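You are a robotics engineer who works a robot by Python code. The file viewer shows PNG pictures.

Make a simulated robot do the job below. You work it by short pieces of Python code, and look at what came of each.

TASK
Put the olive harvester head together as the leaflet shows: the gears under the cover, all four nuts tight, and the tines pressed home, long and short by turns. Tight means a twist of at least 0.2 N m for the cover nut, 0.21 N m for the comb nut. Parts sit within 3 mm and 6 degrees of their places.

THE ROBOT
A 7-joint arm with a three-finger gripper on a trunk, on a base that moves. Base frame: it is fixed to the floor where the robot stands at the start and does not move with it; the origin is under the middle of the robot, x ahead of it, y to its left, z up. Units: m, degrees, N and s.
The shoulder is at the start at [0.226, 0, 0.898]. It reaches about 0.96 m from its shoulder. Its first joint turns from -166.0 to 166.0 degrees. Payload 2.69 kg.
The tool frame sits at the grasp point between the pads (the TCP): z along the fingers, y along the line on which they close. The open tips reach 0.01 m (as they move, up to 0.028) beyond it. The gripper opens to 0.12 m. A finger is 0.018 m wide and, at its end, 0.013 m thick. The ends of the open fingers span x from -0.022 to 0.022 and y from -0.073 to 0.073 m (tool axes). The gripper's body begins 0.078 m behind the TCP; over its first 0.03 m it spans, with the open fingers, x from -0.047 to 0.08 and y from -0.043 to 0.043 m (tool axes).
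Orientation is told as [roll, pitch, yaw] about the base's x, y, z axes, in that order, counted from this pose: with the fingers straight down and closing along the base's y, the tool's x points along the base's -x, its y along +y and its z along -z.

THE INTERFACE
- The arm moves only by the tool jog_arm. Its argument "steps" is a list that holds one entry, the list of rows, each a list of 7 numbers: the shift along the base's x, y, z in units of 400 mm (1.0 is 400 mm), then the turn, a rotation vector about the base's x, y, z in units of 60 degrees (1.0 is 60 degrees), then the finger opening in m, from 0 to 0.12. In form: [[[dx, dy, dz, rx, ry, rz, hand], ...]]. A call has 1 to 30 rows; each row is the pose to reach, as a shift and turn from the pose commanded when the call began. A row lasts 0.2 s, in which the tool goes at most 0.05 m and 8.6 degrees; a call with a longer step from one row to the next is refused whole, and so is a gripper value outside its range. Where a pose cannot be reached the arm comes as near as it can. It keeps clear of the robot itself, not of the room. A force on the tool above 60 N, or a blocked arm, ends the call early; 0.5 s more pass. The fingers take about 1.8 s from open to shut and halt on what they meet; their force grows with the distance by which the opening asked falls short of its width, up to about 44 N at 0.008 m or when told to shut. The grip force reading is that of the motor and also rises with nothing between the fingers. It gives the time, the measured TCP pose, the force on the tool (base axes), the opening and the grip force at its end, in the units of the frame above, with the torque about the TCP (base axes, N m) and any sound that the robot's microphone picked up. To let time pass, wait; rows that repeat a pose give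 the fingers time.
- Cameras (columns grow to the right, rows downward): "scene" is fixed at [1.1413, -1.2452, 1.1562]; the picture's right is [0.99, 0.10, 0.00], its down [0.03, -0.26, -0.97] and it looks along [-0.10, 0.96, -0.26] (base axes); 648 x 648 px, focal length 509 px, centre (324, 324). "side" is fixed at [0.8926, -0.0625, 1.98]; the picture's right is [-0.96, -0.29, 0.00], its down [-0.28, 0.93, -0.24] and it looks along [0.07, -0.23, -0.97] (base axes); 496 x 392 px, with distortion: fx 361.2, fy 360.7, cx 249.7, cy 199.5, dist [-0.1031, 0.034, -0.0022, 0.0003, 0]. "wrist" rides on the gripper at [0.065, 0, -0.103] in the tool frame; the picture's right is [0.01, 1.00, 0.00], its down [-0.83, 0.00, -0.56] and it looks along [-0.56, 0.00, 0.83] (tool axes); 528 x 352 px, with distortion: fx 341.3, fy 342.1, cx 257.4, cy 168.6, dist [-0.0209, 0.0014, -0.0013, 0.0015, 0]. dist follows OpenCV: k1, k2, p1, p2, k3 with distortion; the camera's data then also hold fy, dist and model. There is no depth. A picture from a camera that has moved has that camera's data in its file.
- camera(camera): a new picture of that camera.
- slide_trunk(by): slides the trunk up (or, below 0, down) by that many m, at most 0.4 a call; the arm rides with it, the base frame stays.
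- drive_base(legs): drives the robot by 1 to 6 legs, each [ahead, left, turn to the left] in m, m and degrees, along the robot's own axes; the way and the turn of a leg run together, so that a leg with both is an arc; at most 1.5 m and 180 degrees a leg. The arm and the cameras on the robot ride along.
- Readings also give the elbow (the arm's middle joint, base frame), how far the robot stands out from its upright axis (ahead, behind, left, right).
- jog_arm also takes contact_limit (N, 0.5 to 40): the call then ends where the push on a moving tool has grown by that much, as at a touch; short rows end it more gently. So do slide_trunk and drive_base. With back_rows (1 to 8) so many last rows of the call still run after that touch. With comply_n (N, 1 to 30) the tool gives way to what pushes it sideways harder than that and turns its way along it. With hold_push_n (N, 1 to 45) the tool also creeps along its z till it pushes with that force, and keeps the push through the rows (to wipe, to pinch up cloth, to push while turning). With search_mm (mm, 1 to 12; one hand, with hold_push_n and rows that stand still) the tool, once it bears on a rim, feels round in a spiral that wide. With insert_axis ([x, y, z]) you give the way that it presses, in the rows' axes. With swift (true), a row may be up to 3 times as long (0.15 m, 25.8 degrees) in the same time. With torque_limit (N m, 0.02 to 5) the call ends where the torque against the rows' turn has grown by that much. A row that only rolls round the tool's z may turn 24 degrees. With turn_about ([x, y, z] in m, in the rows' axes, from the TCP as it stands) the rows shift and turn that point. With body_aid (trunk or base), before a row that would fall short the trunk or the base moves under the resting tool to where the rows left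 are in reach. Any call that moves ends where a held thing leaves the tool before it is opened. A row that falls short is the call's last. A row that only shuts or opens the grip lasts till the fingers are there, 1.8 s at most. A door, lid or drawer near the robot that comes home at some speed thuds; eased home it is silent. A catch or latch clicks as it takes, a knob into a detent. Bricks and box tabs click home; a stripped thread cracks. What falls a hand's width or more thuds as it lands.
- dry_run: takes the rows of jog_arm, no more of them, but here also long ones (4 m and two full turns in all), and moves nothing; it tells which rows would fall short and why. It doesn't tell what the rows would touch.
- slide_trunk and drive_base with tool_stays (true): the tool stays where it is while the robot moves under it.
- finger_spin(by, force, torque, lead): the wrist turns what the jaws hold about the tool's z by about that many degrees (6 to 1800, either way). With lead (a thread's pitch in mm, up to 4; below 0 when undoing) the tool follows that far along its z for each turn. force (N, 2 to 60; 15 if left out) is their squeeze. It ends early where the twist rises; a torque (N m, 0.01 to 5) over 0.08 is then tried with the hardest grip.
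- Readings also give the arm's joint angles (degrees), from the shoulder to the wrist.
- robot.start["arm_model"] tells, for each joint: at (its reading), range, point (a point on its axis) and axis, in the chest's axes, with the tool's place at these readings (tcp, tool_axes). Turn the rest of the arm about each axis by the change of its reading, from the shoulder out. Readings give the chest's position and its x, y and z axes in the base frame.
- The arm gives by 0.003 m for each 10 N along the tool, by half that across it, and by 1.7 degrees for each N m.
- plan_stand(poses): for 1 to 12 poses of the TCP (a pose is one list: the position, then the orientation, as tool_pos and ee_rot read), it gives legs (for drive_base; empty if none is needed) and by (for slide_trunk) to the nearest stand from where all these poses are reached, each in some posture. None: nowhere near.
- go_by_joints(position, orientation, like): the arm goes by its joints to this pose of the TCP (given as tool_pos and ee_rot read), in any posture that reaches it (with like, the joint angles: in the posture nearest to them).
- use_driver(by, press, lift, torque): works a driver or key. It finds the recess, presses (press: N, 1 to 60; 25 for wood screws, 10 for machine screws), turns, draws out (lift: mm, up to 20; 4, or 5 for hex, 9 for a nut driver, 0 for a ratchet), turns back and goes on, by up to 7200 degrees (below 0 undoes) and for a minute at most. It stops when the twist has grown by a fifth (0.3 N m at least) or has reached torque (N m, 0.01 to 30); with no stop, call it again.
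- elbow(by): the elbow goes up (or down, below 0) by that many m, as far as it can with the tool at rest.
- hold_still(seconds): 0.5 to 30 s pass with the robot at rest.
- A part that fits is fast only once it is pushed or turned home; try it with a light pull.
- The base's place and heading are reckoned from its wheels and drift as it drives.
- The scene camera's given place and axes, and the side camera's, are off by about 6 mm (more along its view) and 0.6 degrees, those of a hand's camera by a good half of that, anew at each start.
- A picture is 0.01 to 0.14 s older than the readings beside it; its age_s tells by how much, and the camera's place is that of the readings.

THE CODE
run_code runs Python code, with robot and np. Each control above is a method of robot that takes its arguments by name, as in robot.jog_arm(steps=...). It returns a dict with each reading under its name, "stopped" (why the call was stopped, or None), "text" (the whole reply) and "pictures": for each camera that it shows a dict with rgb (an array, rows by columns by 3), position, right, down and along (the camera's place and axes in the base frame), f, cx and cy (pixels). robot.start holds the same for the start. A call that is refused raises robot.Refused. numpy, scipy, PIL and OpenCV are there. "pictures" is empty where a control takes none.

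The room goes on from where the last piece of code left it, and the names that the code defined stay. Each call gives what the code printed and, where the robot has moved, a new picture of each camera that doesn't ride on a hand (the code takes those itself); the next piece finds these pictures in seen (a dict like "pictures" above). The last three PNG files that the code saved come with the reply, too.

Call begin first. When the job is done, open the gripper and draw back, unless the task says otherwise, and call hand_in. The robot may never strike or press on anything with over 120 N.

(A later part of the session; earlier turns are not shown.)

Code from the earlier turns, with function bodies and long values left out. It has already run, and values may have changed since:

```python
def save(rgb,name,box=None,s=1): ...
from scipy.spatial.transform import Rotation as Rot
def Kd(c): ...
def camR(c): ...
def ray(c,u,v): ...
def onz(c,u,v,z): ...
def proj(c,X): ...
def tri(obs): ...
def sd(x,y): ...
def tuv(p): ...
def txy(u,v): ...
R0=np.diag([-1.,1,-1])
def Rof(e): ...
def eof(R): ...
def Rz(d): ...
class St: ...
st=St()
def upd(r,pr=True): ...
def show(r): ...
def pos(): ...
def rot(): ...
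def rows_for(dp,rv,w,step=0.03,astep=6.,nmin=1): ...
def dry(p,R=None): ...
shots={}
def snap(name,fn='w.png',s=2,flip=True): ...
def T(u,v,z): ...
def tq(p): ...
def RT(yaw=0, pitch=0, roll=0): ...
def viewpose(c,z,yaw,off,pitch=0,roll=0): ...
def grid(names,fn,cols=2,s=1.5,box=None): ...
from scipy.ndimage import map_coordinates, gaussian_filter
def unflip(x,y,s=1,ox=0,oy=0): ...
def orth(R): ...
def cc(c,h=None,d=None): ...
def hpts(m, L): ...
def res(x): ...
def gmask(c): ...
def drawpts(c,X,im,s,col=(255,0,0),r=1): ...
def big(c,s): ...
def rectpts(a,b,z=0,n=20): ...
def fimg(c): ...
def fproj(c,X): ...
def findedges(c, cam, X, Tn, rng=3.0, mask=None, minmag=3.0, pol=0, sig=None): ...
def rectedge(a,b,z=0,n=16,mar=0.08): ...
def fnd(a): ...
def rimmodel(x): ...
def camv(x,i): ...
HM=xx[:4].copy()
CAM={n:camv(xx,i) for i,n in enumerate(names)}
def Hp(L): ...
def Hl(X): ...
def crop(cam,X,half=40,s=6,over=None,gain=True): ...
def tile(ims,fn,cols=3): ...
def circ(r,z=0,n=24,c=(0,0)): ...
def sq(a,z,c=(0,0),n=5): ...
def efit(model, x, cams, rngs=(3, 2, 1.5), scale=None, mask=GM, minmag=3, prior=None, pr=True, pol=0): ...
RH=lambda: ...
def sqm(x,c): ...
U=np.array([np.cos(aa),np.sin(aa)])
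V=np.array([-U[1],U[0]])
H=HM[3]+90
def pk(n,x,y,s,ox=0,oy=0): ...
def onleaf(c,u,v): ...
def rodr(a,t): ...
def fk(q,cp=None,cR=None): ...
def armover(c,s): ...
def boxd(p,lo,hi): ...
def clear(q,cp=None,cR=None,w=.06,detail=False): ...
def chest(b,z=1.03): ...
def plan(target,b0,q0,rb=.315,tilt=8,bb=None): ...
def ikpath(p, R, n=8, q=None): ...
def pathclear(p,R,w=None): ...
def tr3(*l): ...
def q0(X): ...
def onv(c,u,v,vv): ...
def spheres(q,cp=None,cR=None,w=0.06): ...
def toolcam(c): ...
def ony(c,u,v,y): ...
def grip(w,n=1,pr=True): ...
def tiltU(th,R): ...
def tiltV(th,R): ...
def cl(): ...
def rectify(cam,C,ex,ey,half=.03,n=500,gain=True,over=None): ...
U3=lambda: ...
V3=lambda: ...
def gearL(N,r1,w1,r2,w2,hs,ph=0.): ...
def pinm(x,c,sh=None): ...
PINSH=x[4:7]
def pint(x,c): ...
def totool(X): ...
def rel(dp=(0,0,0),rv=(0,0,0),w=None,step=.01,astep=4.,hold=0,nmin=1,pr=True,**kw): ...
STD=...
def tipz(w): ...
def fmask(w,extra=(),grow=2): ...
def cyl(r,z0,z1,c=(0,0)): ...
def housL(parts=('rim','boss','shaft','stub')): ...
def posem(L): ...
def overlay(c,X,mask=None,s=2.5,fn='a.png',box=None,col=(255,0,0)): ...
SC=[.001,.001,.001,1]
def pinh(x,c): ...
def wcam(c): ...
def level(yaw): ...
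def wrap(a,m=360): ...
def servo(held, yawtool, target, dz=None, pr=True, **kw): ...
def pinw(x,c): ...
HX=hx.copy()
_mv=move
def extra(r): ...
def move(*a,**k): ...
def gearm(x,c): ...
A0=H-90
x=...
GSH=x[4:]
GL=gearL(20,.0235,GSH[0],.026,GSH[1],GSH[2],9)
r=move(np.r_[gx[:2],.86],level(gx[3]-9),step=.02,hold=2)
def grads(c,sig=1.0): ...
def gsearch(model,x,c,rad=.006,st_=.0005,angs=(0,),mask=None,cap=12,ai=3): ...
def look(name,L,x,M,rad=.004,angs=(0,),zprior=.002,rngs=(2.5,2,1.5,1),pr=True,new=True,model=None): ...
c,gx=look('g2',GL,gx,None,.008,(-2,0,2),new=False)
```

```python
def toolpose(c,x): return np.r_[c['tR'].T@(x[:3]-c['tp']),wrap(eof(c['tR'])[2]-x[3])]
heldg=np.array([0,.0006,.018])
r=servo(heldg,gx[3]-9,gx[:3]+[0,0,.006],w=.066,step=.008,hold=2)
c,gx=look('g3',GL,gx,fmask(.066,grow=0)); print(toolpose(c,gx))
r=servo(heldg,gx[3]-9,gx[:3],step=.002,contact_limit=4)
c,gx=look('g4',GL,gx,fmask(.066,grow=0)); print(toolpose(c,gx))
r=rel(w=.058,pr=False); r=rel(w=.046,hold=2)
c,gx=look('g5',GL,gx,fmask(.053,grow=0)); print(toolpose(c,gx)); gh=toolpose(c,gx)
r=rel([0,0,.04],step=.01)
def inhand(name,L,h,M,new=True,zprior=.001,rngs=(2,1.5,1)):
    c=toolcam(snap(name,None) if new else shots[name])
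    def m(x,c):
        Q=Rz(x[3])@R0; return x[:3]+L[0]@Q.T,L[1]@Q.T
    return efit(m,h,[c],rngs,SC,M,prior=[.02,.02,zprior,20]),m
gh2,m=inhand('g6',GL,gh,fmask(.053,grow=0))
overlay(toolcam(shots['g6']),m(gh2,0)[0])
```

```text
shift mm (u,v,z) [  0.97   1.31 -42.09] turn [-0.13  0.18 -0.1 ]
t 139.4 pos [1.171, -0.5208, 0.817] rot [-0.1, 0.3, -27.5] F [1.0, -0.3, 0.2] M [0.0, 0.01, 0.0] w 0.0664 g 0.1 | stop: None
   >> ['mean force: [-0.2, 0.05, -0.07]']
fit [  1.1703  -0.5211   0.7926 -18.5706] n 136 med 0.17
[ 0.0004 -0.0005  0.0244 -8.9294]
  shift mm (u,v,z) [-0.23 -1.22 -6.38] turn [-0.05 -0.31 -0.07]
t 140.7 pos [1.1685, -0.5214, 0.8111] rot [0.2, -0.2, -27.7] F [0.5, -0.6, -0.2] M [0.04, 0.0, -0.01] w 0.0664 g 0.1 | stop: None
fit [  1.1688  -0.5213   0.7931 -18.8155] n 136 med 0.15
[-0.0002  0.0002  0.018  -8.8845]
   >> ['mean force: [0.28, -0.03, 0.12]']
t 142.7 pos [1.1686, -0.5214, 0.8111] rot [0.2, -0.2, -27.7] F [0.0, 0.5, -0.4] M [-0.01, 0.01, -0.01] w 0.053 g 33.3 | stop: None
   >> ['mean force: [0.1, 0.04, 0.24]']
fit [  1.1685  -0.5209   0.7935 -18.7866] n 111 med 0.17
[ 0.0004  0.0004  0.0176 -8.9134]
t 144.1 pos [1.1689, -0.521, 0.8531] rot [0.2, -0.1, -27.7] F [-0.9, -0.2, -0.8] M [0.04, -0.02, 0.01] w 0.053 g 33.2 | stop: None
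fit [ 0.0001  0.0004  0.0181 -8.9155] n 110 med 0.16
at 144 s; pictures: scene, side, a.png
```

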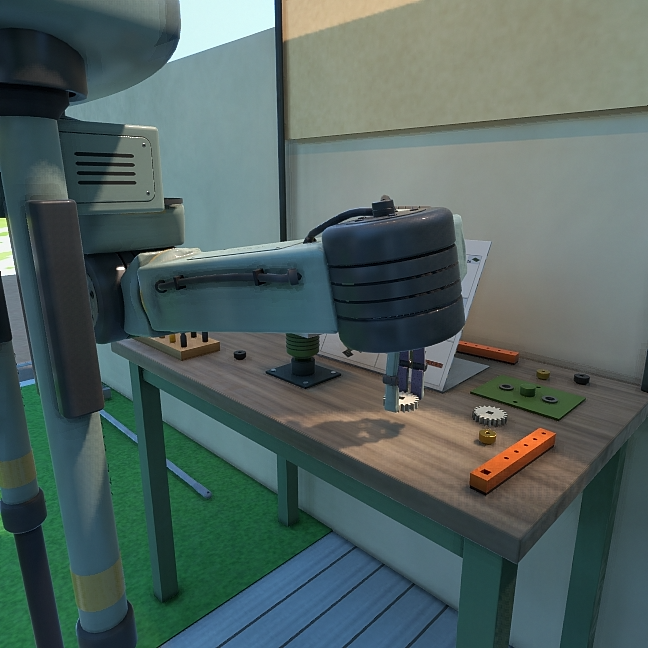

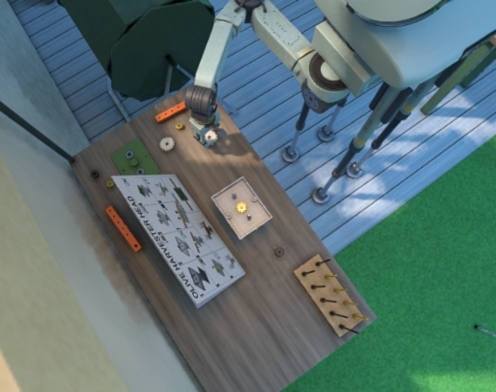

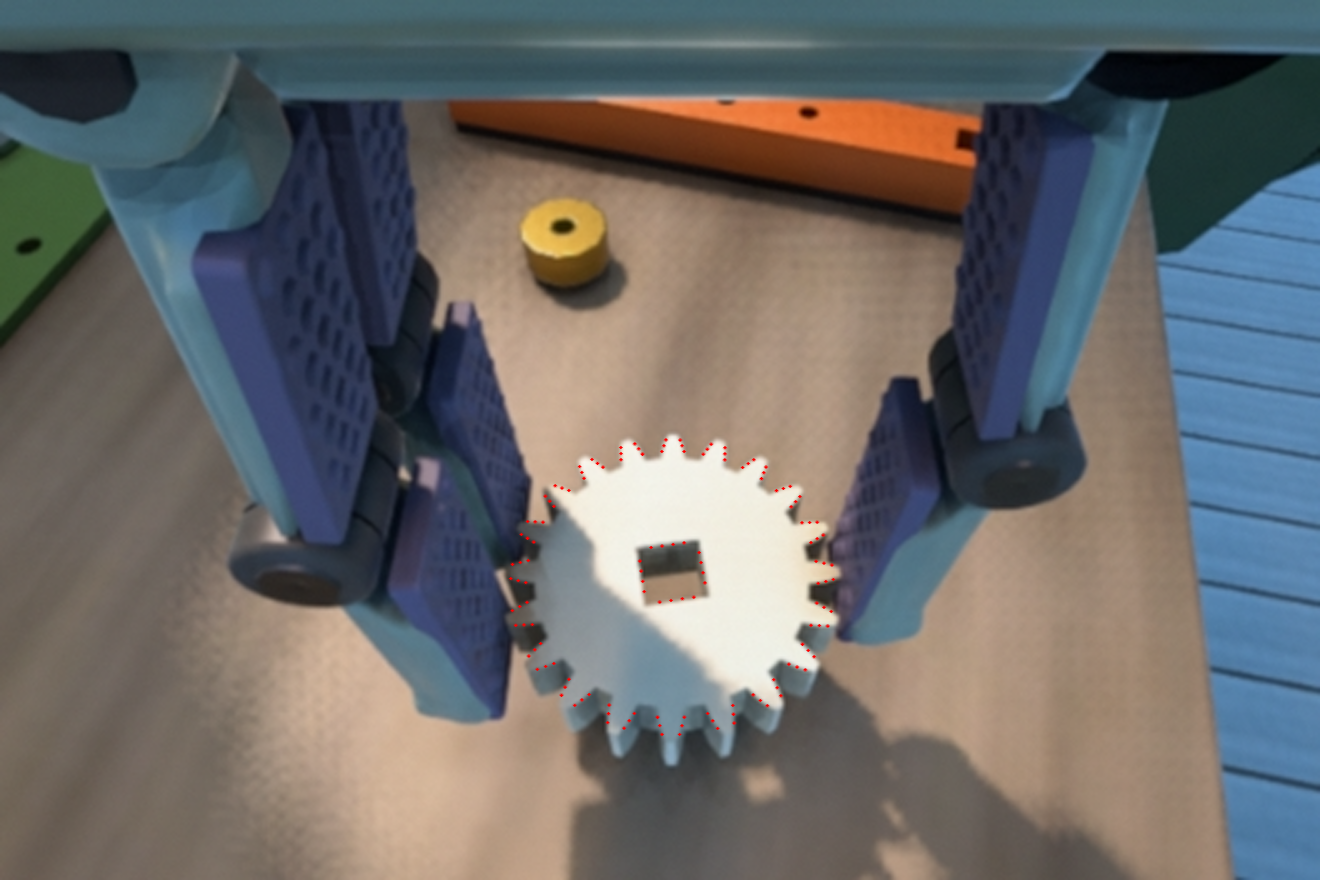

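```python
def hp(hx,l): return hx[:3]+Rz(hx[3])@np.array(l,float)
gh=gh2.copy(); held=np.r_[gh[:2],gh[2]+.012]
r=move(T(.78,.12,1.02),step=.03,pr=False)
r=servo(held,HX[3]+gh[3],hp(HX,[.04,0,.0407+.035]),step=.03,hold=1); cl()
M=fmask(.053,[cyl(.028,gh[2]-.001,gh[2]+.013,gh[:2])])
HL=housL(('rim','boss','shaft'))
c,hx=look('g7',HL,HX,M,.008,(-1,0,1),.001); print(tq(hx),hx[3]-A0)
overlay(c,posem(HL)(hx,c)[0],M)
```

```text
shift mm (u,v,z) [-217.58   42.59   -3.1 ] turn [ -0.1    0.2  -21.41]
t 148.0 pos [1.0211, -0.3232, 1.0148] rot [0.0, 0.0, -48.9] F [0.6, -0.4, -0.4] M [0.02, 0.02, -0.01] w 0.053 g 33.0 | stop: None
  q [49.0, 112.4, -69.6, 112.1, -61.2, 98.9, -12.1] elb [0.8852 0.0115 1.1772] tcp [0.5655 0.165  1.0148] {}
fit [  0.9901  -0.2963   0.9081 -40.5192] n 36 med 0.28
[0.5244 0.1656 0.908 ] -0.38974903745133105
at 148 s; pictures: scene, side, a.png
```

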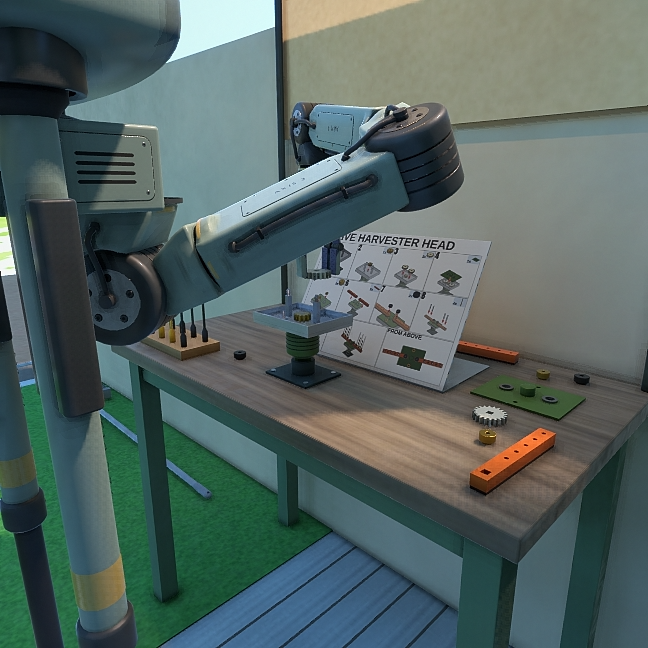

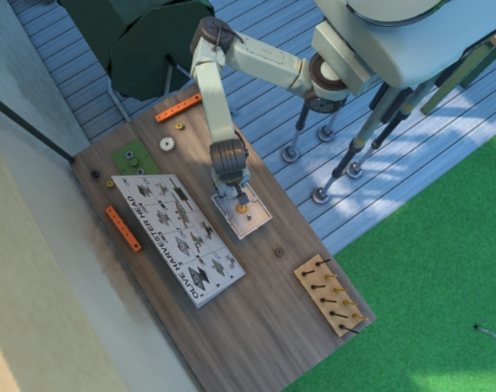

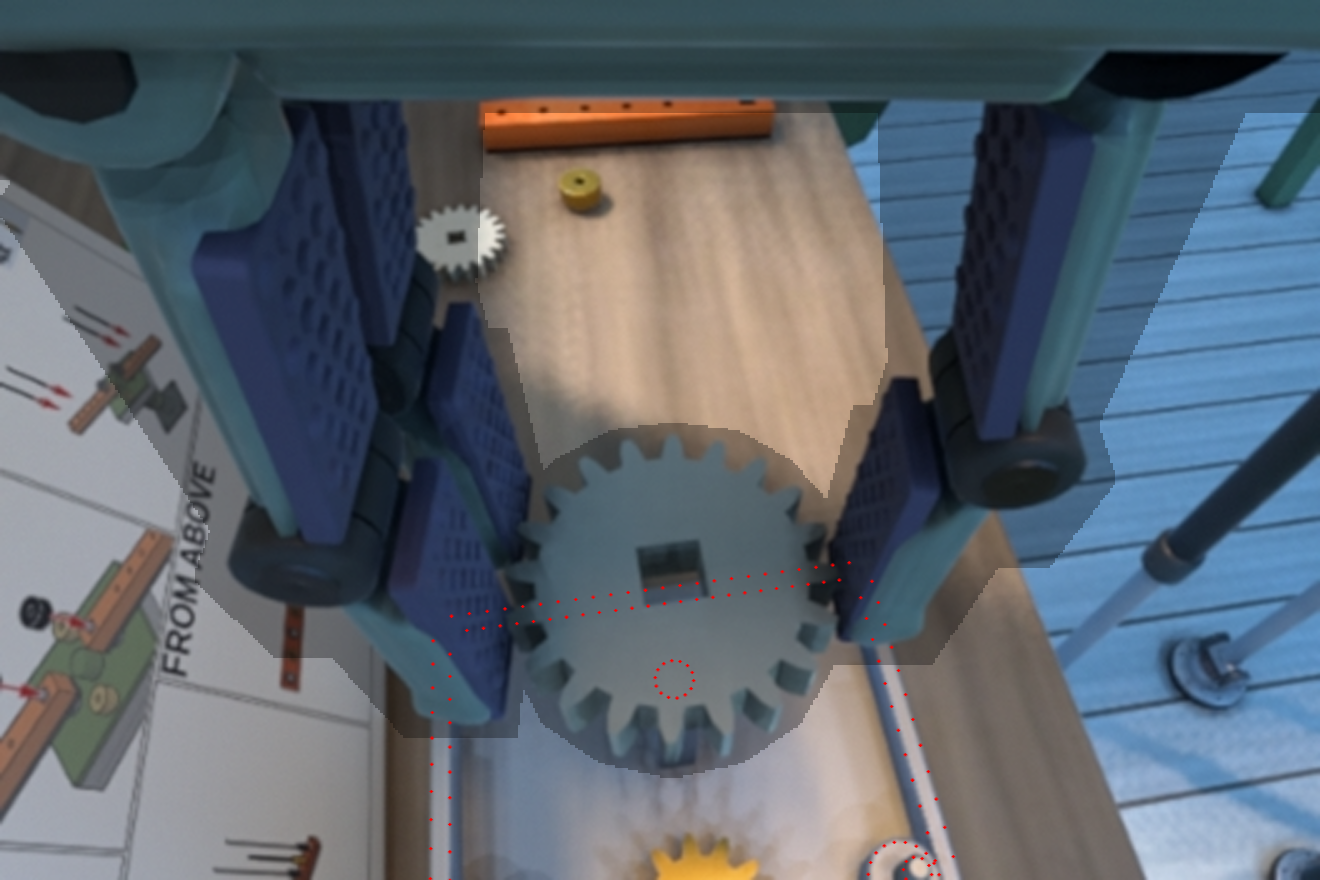

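```python
def cat(*Ls): return np.vstack([l[0] for l in Ls]),np.vstack([l[1] for l in Ls])
def shiftL(L,d,a=0): Q=Rz(a); return L[0]@Q.T+np.array(d),L[1]@Q.T
PL=gearL(12,.0135,PINSH[0],.016,PINSH[1],PINSH[2])
HL=cat(housL(('rim','boss','shaft')),shiftL(PL,[0,.0002,-.0017]))
def align(name,L,hx,M,held,dyaw,tl,tol=.35,n=4,zprior=.001,gain=1.0):
    for i in range(n+1):
        c,hx=look(name,L,hx,M,.003,(0,),zprior,pr=False); e=(hp(hx,tl)-(c['tp']+c['tR']@held))*1000; ee=eof(c['tR']); ey=wrap(hx[3]+dyaw-ee[2])
        print('err mm (u,v,z)',np.r_[e[:2]@U,e[:2]@V,e[2]].round(2),'yaw',round(ey,2),'tilt',ee[:2].round(1),'obj',tq(hx).round(4),round(hx[3]-A0,2))
        if (np.linalg.norm(e[:2])<tol and abs(ey)<.7) or i==n: break
        rv=Rot.from_matrix(level(hx[3]+dyaw)@c['tR'].T).as_rotvec(degrees=True); rv=np.where(np.abs(rv)>.35,rv*.7,0)
        dp=np.r_[e[:2]/1000*gain,0]-np.cross(np.radians(rv),c['tR']@held)*[1,1,0]
        rel(dp,rv,hold=2,pr=False)
    return c,hx
r=servo(held,hx[3]+gh[3],hp(hx,[.04,0,.0407+.005]),step=.01,hold=2)
c,hx=align('g8',HL,hx,M,held,gh[3],[.04,0,.0407],tol=.5)
overlay(c,posem(HL)(hx,c)[0],M)
```

```text
shift mm (u,v,z) [ -1.02  -0.07 -30.94] turn [ 0.    0.   -0.53]
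t 149.2 pos [1.0194, -0.323, 0.9851] rot [0.0, 0.0, -49.2] F [0.3, 0.1, -0.5] M [0.04, -0.04, 0.01] w 0.053 g 32.9 | stop: None
   >> ['mean force: [0.2, 0.43, -0.36]']
err mm (u,v,z) [ 0.35  1.25 -4.3 ] yaw 0.4 tilt [0. 0.] obj [0.5243 0.1656 0.91  ] 0.25
   >> ['mean force: [0.02, 0.08, -0.49]']
err mm (u,v,z) [ 1.06  0.62 -4.3 ] yaw 0.29 tilt [0.1 0. ] obj [0.5243 0.1641 0.9087] 0.13
   >> ['mean force: [0.11, 0.12, -0.27]']
err mm (u,v,z) [ 0.2  -0.09 -4.27] yaw 0.52 tilt [0.1 0. ] obj [0.5243 0.1656 0.9075] 0.37
at 151 s; pictures: scene, side, a.png
```

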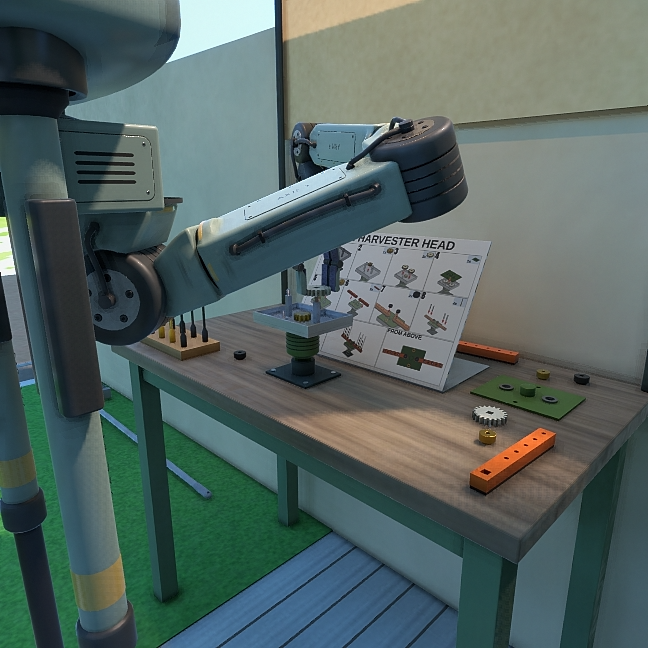

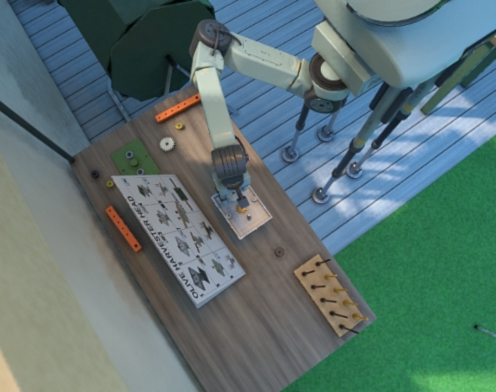

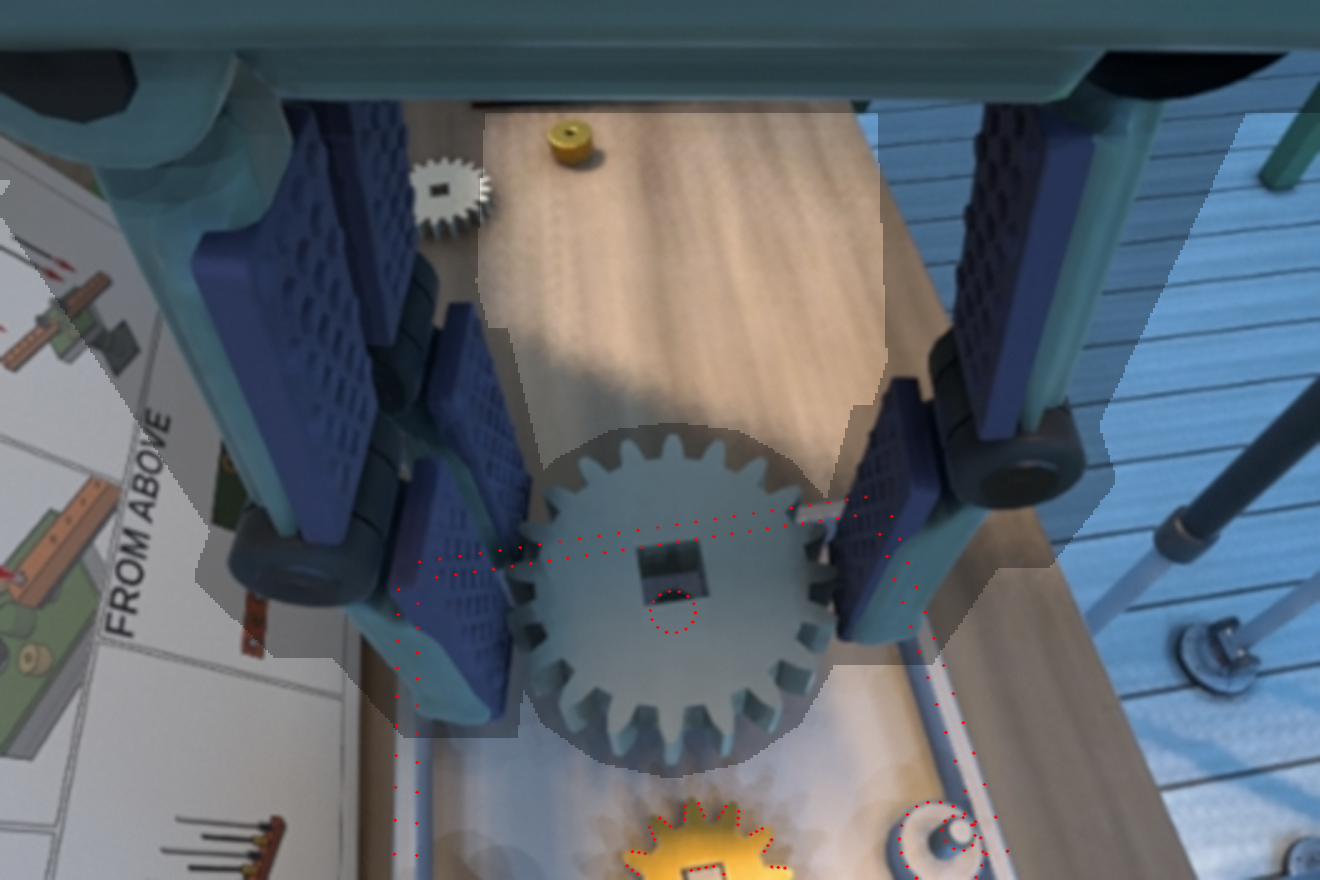

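```python
r=rel([0,0,-.013],step=.003,contact_limit=4)
if not r['stopped']:
    c,hx=align('g9',HL,hx,M,held,gh[3],[.04,0,.0297],tol=.3)
    tile([crop(c,c['tp']+c['tR']@gh[:3],40,8)],'b.png',1)
    r=rel([0,0,-.049],step=.003,contact_limit=4)
    print('bottom of gear over rim plane',(pos()[2]-held[2]-HM[2]))
snap('g10','a.png',2.5)
```

```text
t 152.0 pos [1.019, -0.3229, 0.9718] rot [0.1, 0.0, -49.2] F [-0.4, -1.0, 0.3] M [-0.02, 0.02, 0.01] w 0.053 g 33.0 | stop: None
err mm (u,v,z) [ 0.2   1.19 -3.34] yaw 0.35 tilt [0.1 0. ] obj [0.5238 0.1654 0.9086] 0.2
   >> ['mean force: [0.17, 0.12, -0.46]']
err mm (u,v,z) [ 0.02 -0.4  -1.75] yaw 0.48 tilt [0.1 0. ] obj [0.5245 0.1646 0.9087] 0.33
   >> ['mean force: [-0.17, 0.43, -0.14]']
err mm (u,v,z) [-0.27  0.04 -2.17] yaw -0.1 tilt [0. 0.] obj [0.5242 0.165  0.9083] 0.15
t 156.5 pos [1.0218, -0.3231, 0.9396] rot [-0.1, 0.1, -48.8] F [-3.4, -2.1, 0.6] M [-0.03, 0.11, -0.03] w 0.053 g 33.0 | stop: stopped in row 12: the force on the tool changed by as much as was asked; the commanded pose now lies on the row's line, as far along as the tool got
   >> ["stopped in row 12: the force on the tool changed by as much as was asked; the commanded pose now lies on the row's line, as far along as the tool got"]
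bottom of gear over rim plane 0.0009163727215736328
at 156 s; pictures: scene, side, b.png, a.png
```

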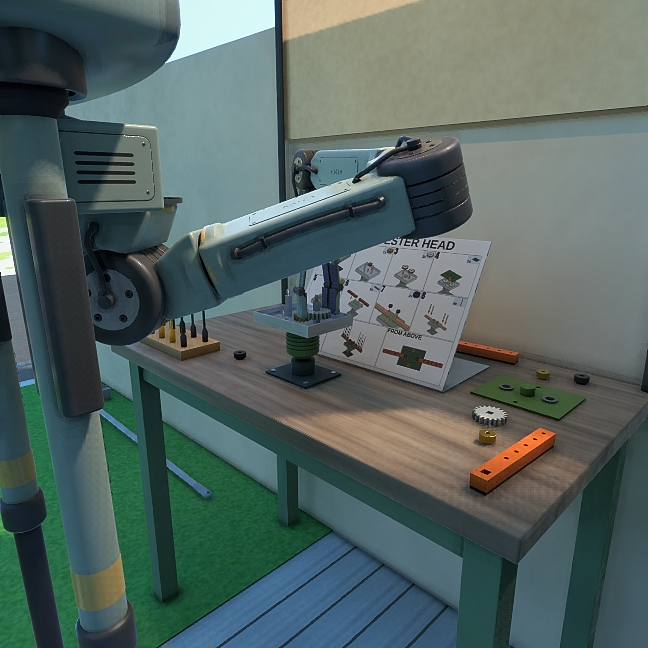

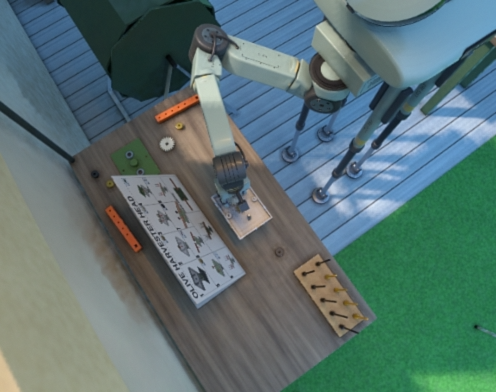

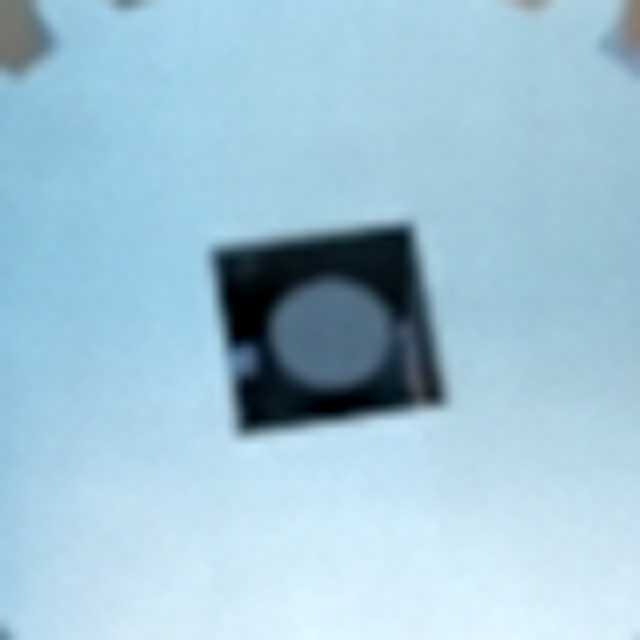

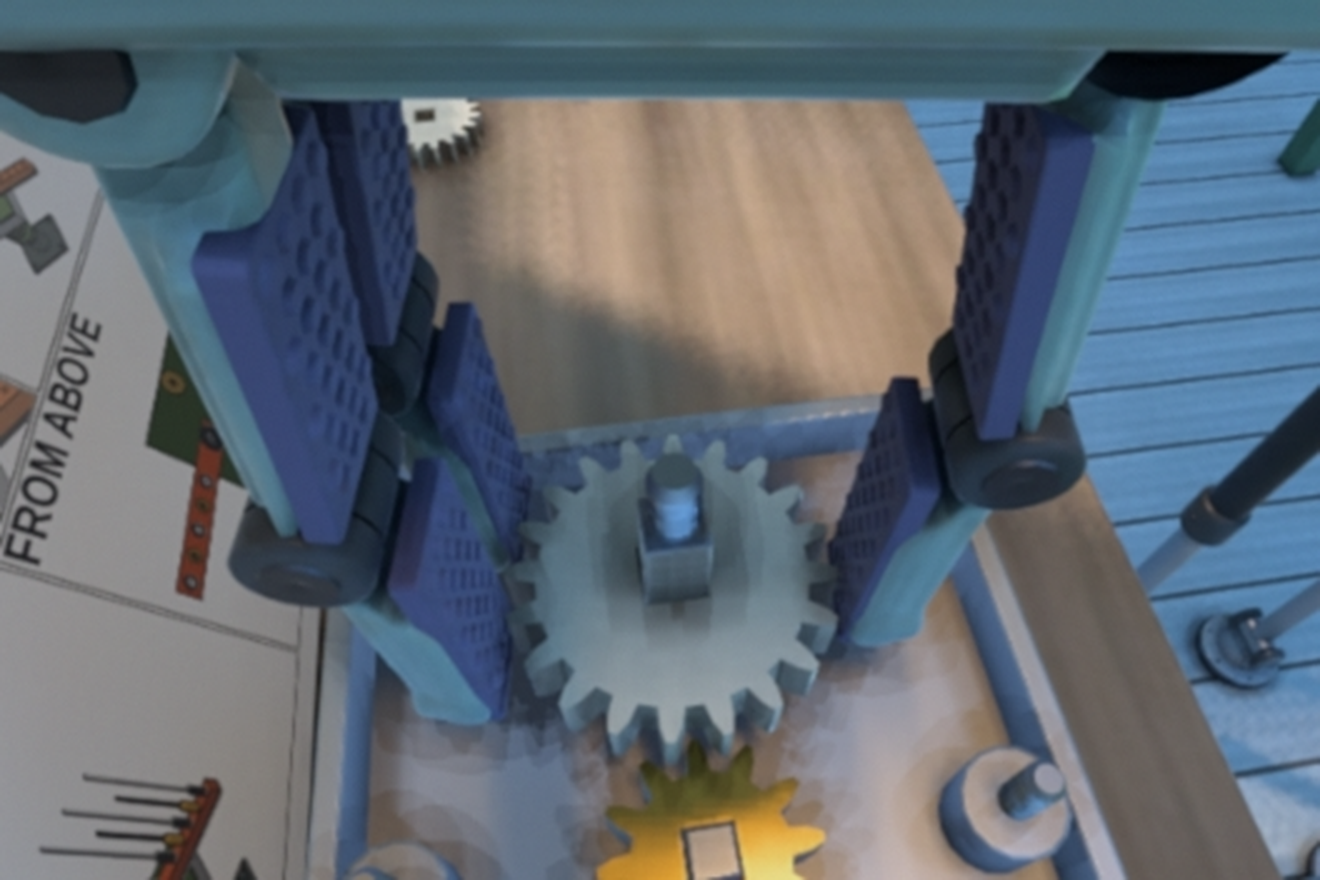

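```python
def meanF():
    r=rel(hold=2,pr=False); return np.array(r.get('mean force',r['contact_force']))
def relax(n=3,tol=1.2,k=.00018):
    for i in range(n):
        F=meanF()
        if np.linalg.norm(F[:2])<tol: break
        rel(np.r_[F[:2]*k,0],pr=False)
    print('  F',F.round(2)); return F
def extra(r):
    ex=[l for l in r['text'].split('\n') if l.split(':')[0] not in STD and not l.startswith('mean force') and l!=r['stopped']]
    if ex: print('   >>',ex)
def show(r):
    s_=r.get('stopped'); print('t',r.get('t'),'uvz',tq(r['tool_pos']),'rot',r.get('ee_rot'),'F',r.get('mean force',r.get('contact_force')),'M',r.get('moment'),'w',r.get('width'),'g',r.get('grasp_force'),'| stop:',s_ and s_[:70])
def rel(dp=(0,0,0),rv=(0,0,0),w=None,step=.01,astep=4.,hold=0,nmin=1,pr=True,**kw):
    if w is not None: st.w=w
    rows=rows_for(np.array(dp,float),np.array(rv,float),st.w,step,astep,nmin); rows+= [rows[-1]]*hold
    r=upd(robot.jog_arm(steps=[rows],**kw),pr); extra(r); return r
relax()
r=rel([0,0,-.017],step=.002,contact_limit=5)
print('bottom of gear over rim plane',(pos()[2]-held[2]-HM[2]))
snap('g11','a.png',2.5)
```

```text
F [ 0.32 -0.37  0.04]
t 161.8 uvz [0.5656 0.1649 0.925 ] rot [0.0, 0.0, -48.8] F [1.0, 1.4, 1.1] M [0.02, -0.03, 0.04] w 0.053 g 32.8 | stop: stopped in row 9: the force on the tool changed by as much as was aske
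bottom of gear over rim plane -0.013683627278426314
at 162 s; pictures: scene, side, a.png
```

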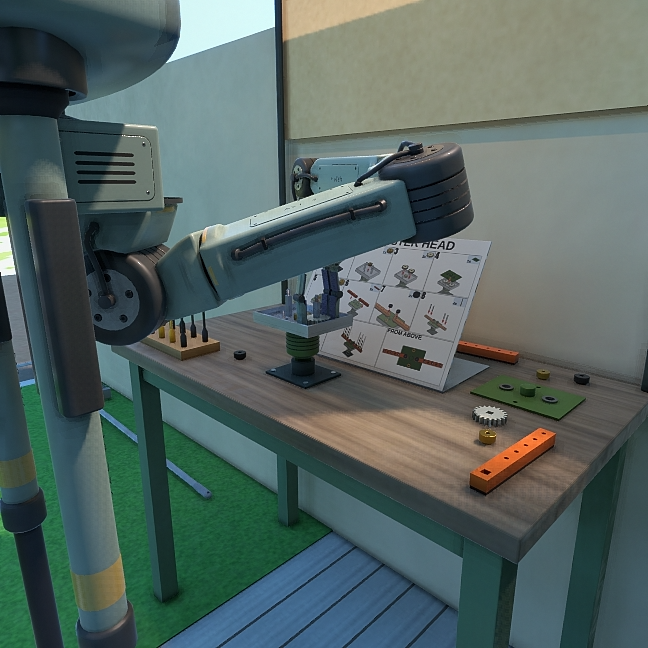

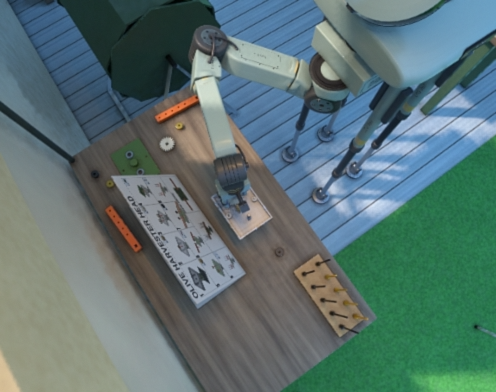

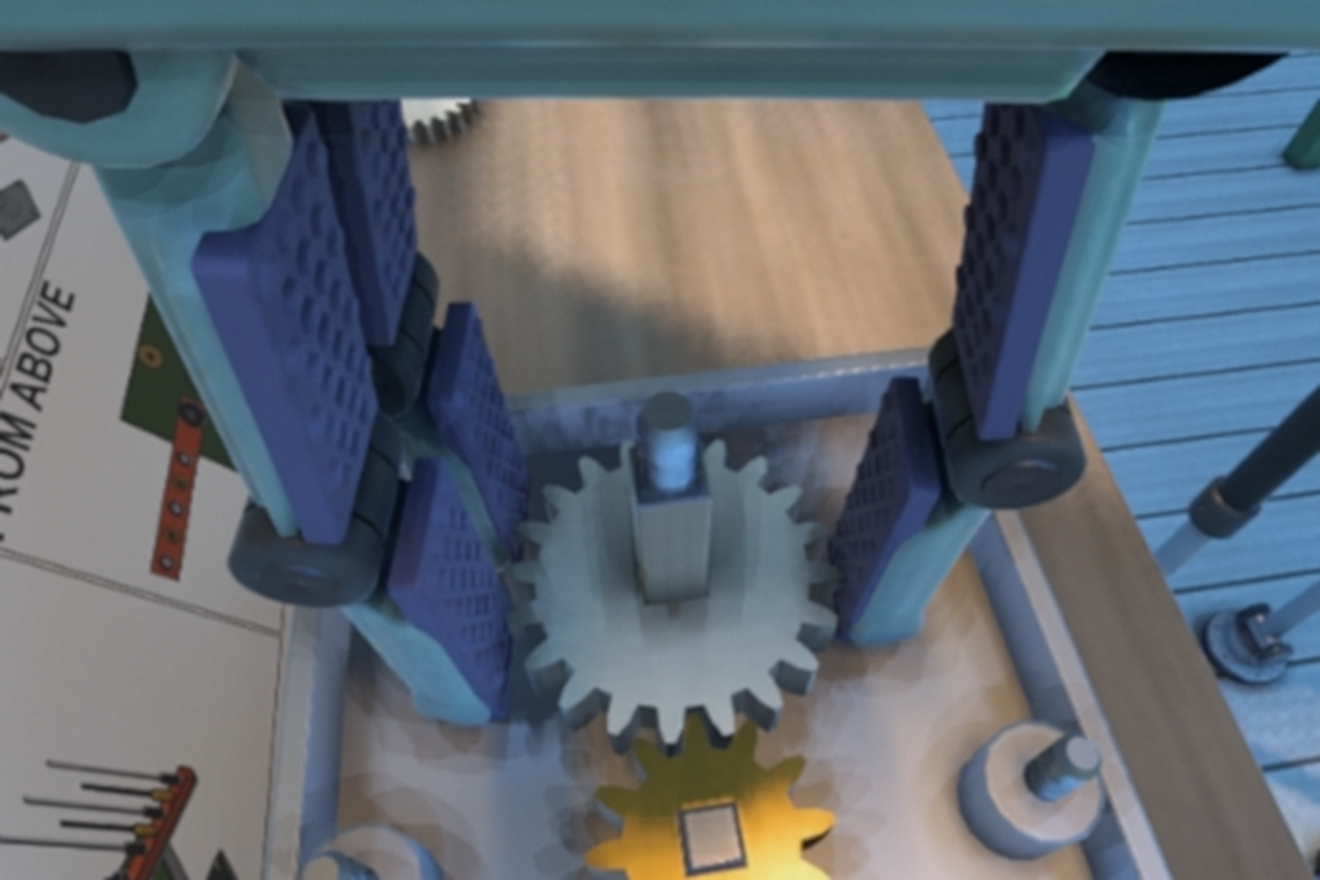

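```python
r=rel([0,0,-.004],step=.001,contact_limit=10)
r=rel(w=.059,hold=1)
r=rel([0,0,.09],step=.012)
HX=hx.copy()
r=move(T(.80,.17,1.02),RT(-90),w=.072,step=.04,pr=False)
r=move(T(.875,.238,.88),RT(-90),step=.025,hold=2); cl()
c,gx=look('k1',GL,np.r_[T(.893,.24,.7938),A0],None,.012,range(-45,45,3)); print(tq(gx),gx[3]-A0)
overlay(c,posem(GL)(gx,c)[0])
```

```text
t 163.4 uvz [0.5656 0.1649 0.925 ] rot [0.0, 0.1, -48.8] F [0.7, 0.6, 0.7] M [0.02, -0.03, -0.01] w 0.053 g 33.0 | stop: stopped in row 4: the force on the tool changed by as much as was aske
t 164.2 uvz [0.5655 0.1645 0.925 ] rot [0.0, 0.0, -48.8] F [-0.07, 0.28, 0.31] M [0.03, 0.02, 0.03] w 0.0592 g 0.2 | stop: None
t 166.2 uvz [0.5629 0.1651 1.0137] rot [0.0, 0.1, -48.8] F [-0.7, 0.0, 0.4] M [-0.01, -0.02, -0.01] w 0.0592 g 0.1 | stop: None
t 170.0 uvz [0.8733 0.2353 0.8789] rot [0.0, -0.3, -40.2] F [0.26, -0.1, -0.47] M [0.02, 0.03, 0.01] w 0.0723 g 0.0 | stop: None
  q [74.9, 96.7, -83.6, 99.7, -82.6, 95.3, -64.9] elb [ 0.9937 -0.101   1.0762] tcp [0.8733 0.2353 0.8789] {}
fit [  1.3168  -0.4718   0.7958 -37.7371] n 136 med 0.09
[0.8873 0.242  0.7958] 2.392369065637716
at 170 s; pictures: scene, side, a.png
```

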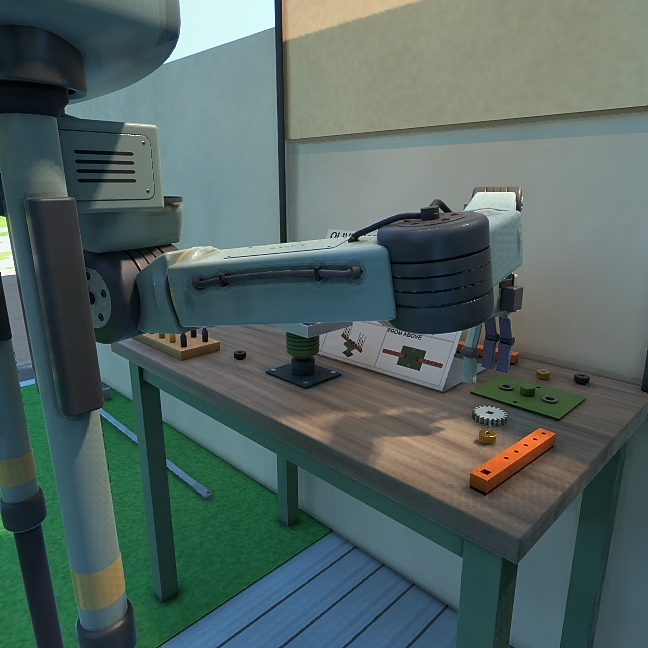

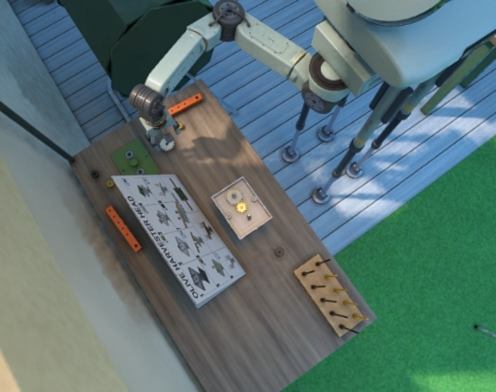

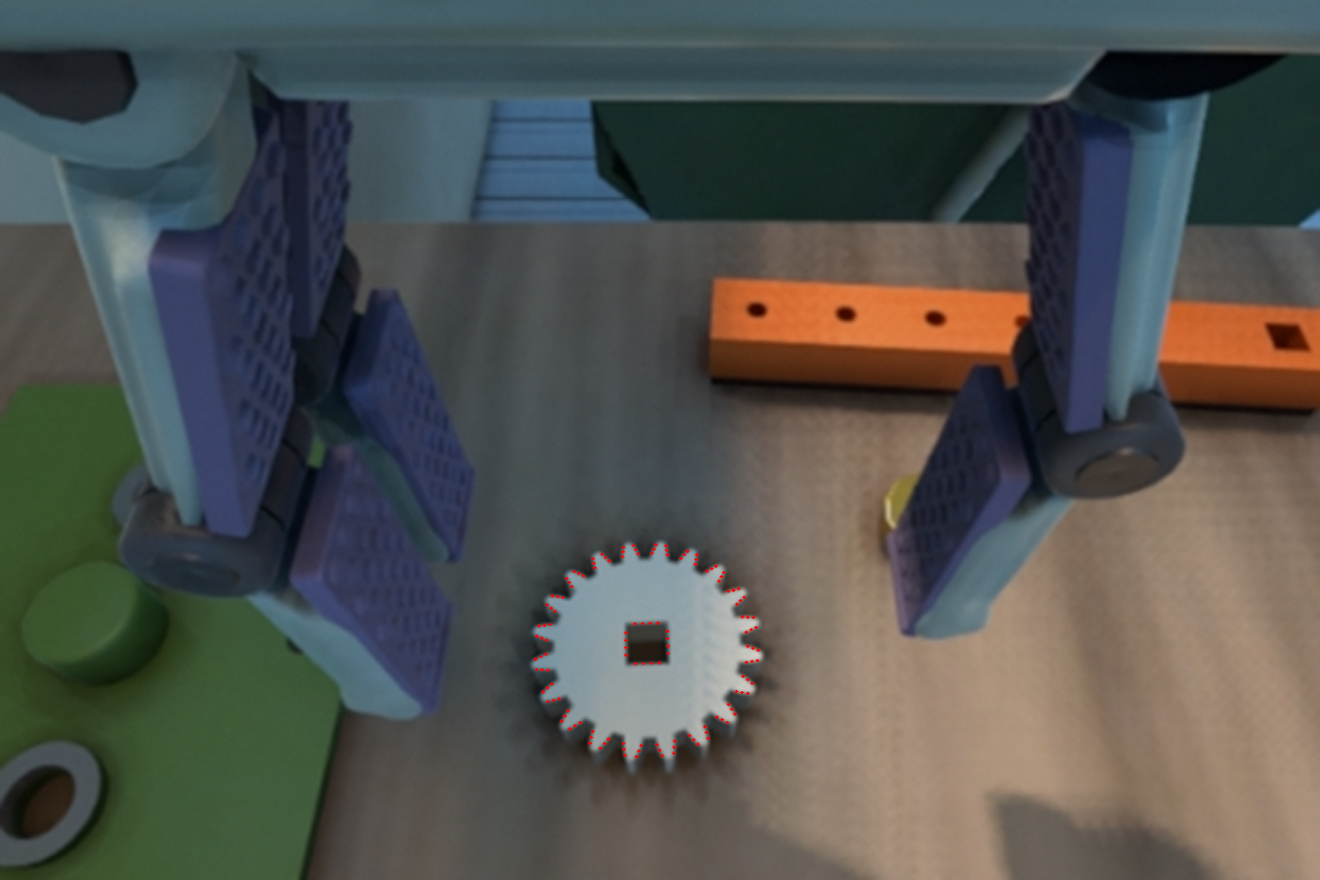

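```python
r=servo(heldg,gx[3]+9,gx[:3]+[0,0,.014],w=.066,step=.012,hold=2)
c,gx=look('k2',GL,gx,fmask(.066,grow=0)); print(toolpose(c,gx))
r=servo(heldg,gx[3]+9,gx[:3],step=.002,contact_limit=4)
c,gx=align('k3',GL,gx,fmask(.066,grow=0),heldg,9,[0,0,0],tol=.7,n=2); print(toolpose(c,gx))
r=rel(w=.058,pr=False); r=rel(w=.046,hold=2)
c,gx=look('k4',GL,gx,fmask(.053,grow=0)); gh=toolpose(c,gx); print(gh)
r=rel([0,0,.05],step=.01)
gh,m=inhand('k5',GL,gh,fmask(.053,grow=0))
overlay(toolcam(shots['k5']),m(gh,0)[0])
```

```text
shift mm (u,v,z) [ 14.07   6.09 -51.07] turn [ 0.17  0.25 11.46]
t 171.5 uvz [0.8875 0.2438 0.8298] rot [0.2, 0.2, -28.2] F [0.3, -0.37, 0.0] M [-0.01, -0.02, -0.02] w 0.0662 g 0.0 | stop: None
fit [  1.3178  -0.4719   0.7941 -37.5885] n 136 med 0.14
[-0.0005 -0.0014  0.0357  9.3885]
  shift mm (u,v,z) [  0.76  -1.78 -17.68] turn [-0.27 -0.08 -0.39]
t 173.7 uvz [0.888  0.2395 0.8121] rot [0.2, 0.1, -28.8] F [-0.6, 0.6, 0.5] M [-0.02, 0.0, 0.0] w 0.0662 g 0.0 | stop: None
err mm (u,v,z) [-0.26  0.34 -0.26] yaw 0.11 tilt [0.2 0.1] obj [0.8876 0.2404 0.7938] 2.44
[0.0002 0.001  0.0183 8.8865]
t 175.7 uvz [0.8881 0.2394 0.8121] rot [0.2, 0.1, -28.8] F [-0.12, 0.14, 0.08] M [0.01, 0.01, 0.01] w 0.0531 g 33.8 | stop: None
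fit [  1.3153  -0.4736   0.7943 -38.0232] n 113 med 0.18
[0.0007 0.0004 0.0178 9.2232]
t 177.2 uvz [0.8894 0.24   0.8632] rot [0.2, 0.1, -28.8] F [0.8, -0.2, 0.3] M [-0.02, 0.04, -0.01] w 0.0531 g 33.3 | stop: None
fit [0.0005 0.0004 0.0182 9.2227] n 112 med 0.17
at 177 s; pictures: scene, side, a.png
```

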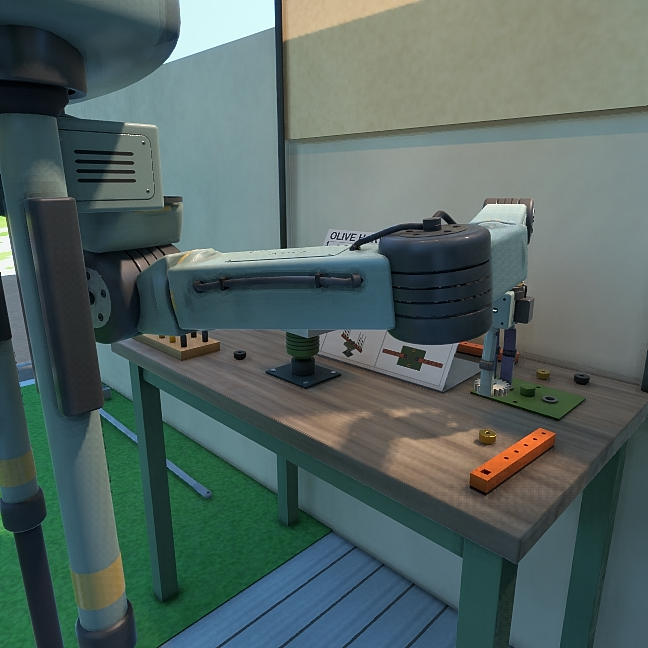

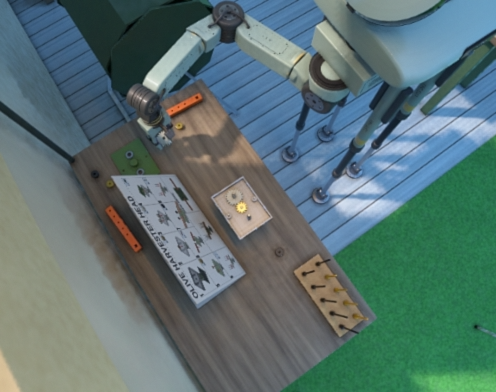

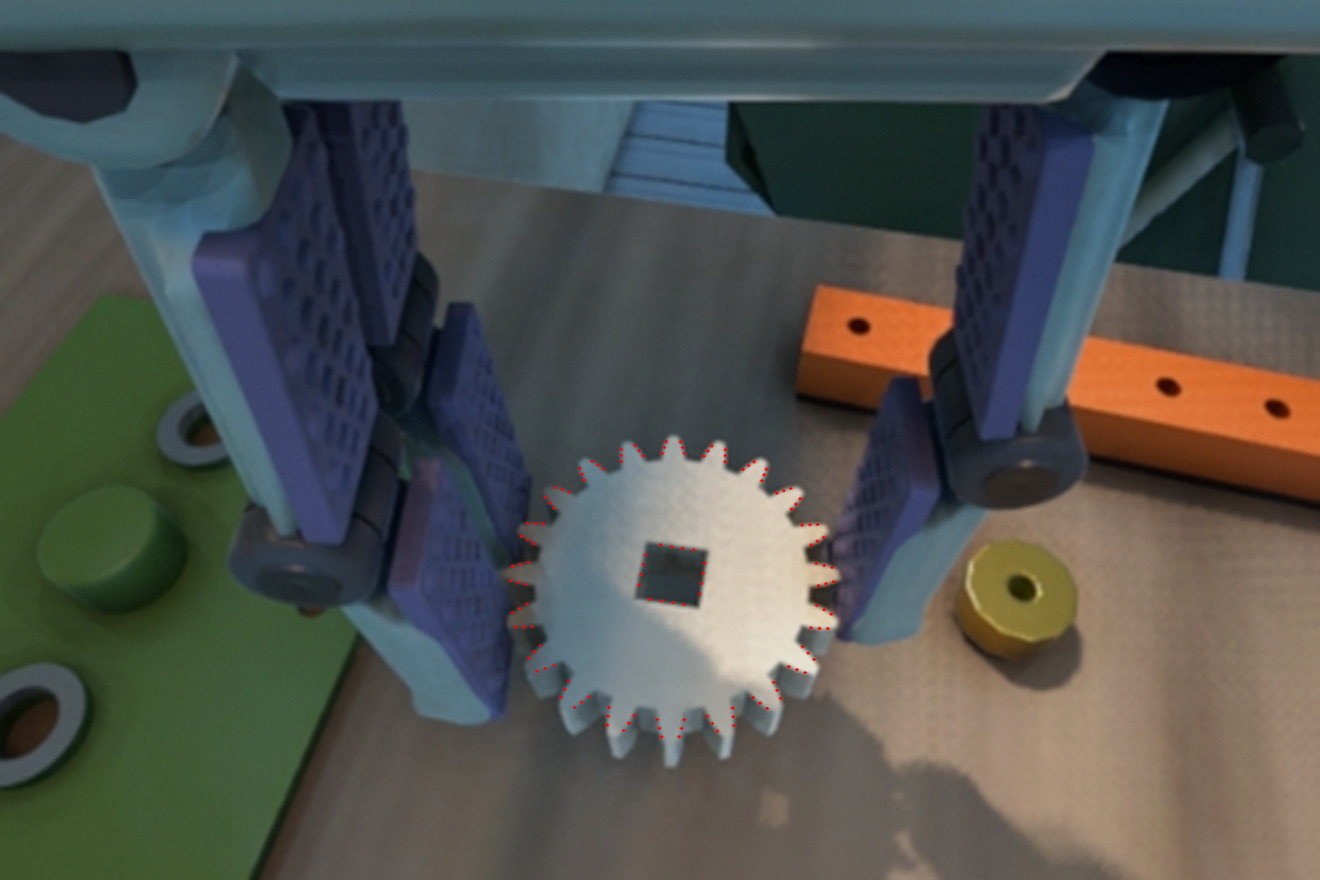

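```python
held=np.r_[gh[:2],gh[2]+.012]
r=move(T(.87,.20,1.03),step=.03,pr=False)
r=servo(held,HX[3]+gh[3],hp(HX,[-.04,0,.0407+.04]),step=.03,hold=1); cl()
M=fmask(.053,[cyl(.028,gh[2]-.001,gh[2]+.013,gh[:2])])
HL=cat(housL(('rim','boss','shaft')),shiftL(PL,[0,.0002,-.0017]),shiftL(GL,[.04,0,-.0017]))
r=servo(held,HX[3]+gh[3],hp(HX,[-.04,0,.0407+.006]),step=.01,hold=2)
c,hx=align('k6',HL,HX,M,held,gh[3],[-.04,0,.0407],tol=.5)
overlay(c,posem(HL)(hx,c)[0],M)
```

```text
shift mm (u,v,z) [-385.63  -37.58  -11.18] turn [-0.04  0.14 -2.16]
t 181.9 uvz [0.4839 0.1662 1.014 ] rot [0.0, -0.3, -30.9] F [0.4, 0.2, 1.1] M [0.01, 0.01, -0.02] w 0.0531 g 33.9 | stop: None
  q [36.2, 115.0, -73.6, 107.3, -61.2, 97.0, -23.1] elb [0.8207 0.0485 1.1908] tcp [0.4839 0.1662 1.014 ] {}
  shift mm (u,v,z) [  0.8   -1.67 -28.78] turn [0.15 0.26 0.14]
t 182.9 uvz [0.4847 0.163  0.9886] rot [-0.1, 0.4, -30.8] F [0.11, -0.51, -0.16] M [0.0, -0.01, 0.0] w 0.0531 g 32.8 | stop: None
err mm (u,v,z) [ 0.73  1.77 -8.3 ] yaw -0.27 tilt [-0.1  0.4] obj [0.5247 0.1648 0.9094] -0.16
err mm (u,v,z) [-0.15  0.57 -8.7 ] yaw -0.13 tilt [0.2 0. ] obj [0.5248 0.1639 0.9093] -0.13
err mm (u,v,z) [-0.33  0.66 -8.44] yaw -0.32 tilt [0.2 0. ] obj [0.5245 0.1639 0.9097] -0.32
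err mm (u,v,z) [-0.3   0.55 -8.79] yaw -0.19 tilt [0.2 0.1] obj [0.5245 0.1639 0.9092] -0.19
err mm (u,v,z) [-0.23 -1.06 -8.48] yaw -0.09 tilt [0.2 0.1] obj [0.5238 0.1645 0.9086] -0.08
at 186 s; pictures: scene, side, a.png
```

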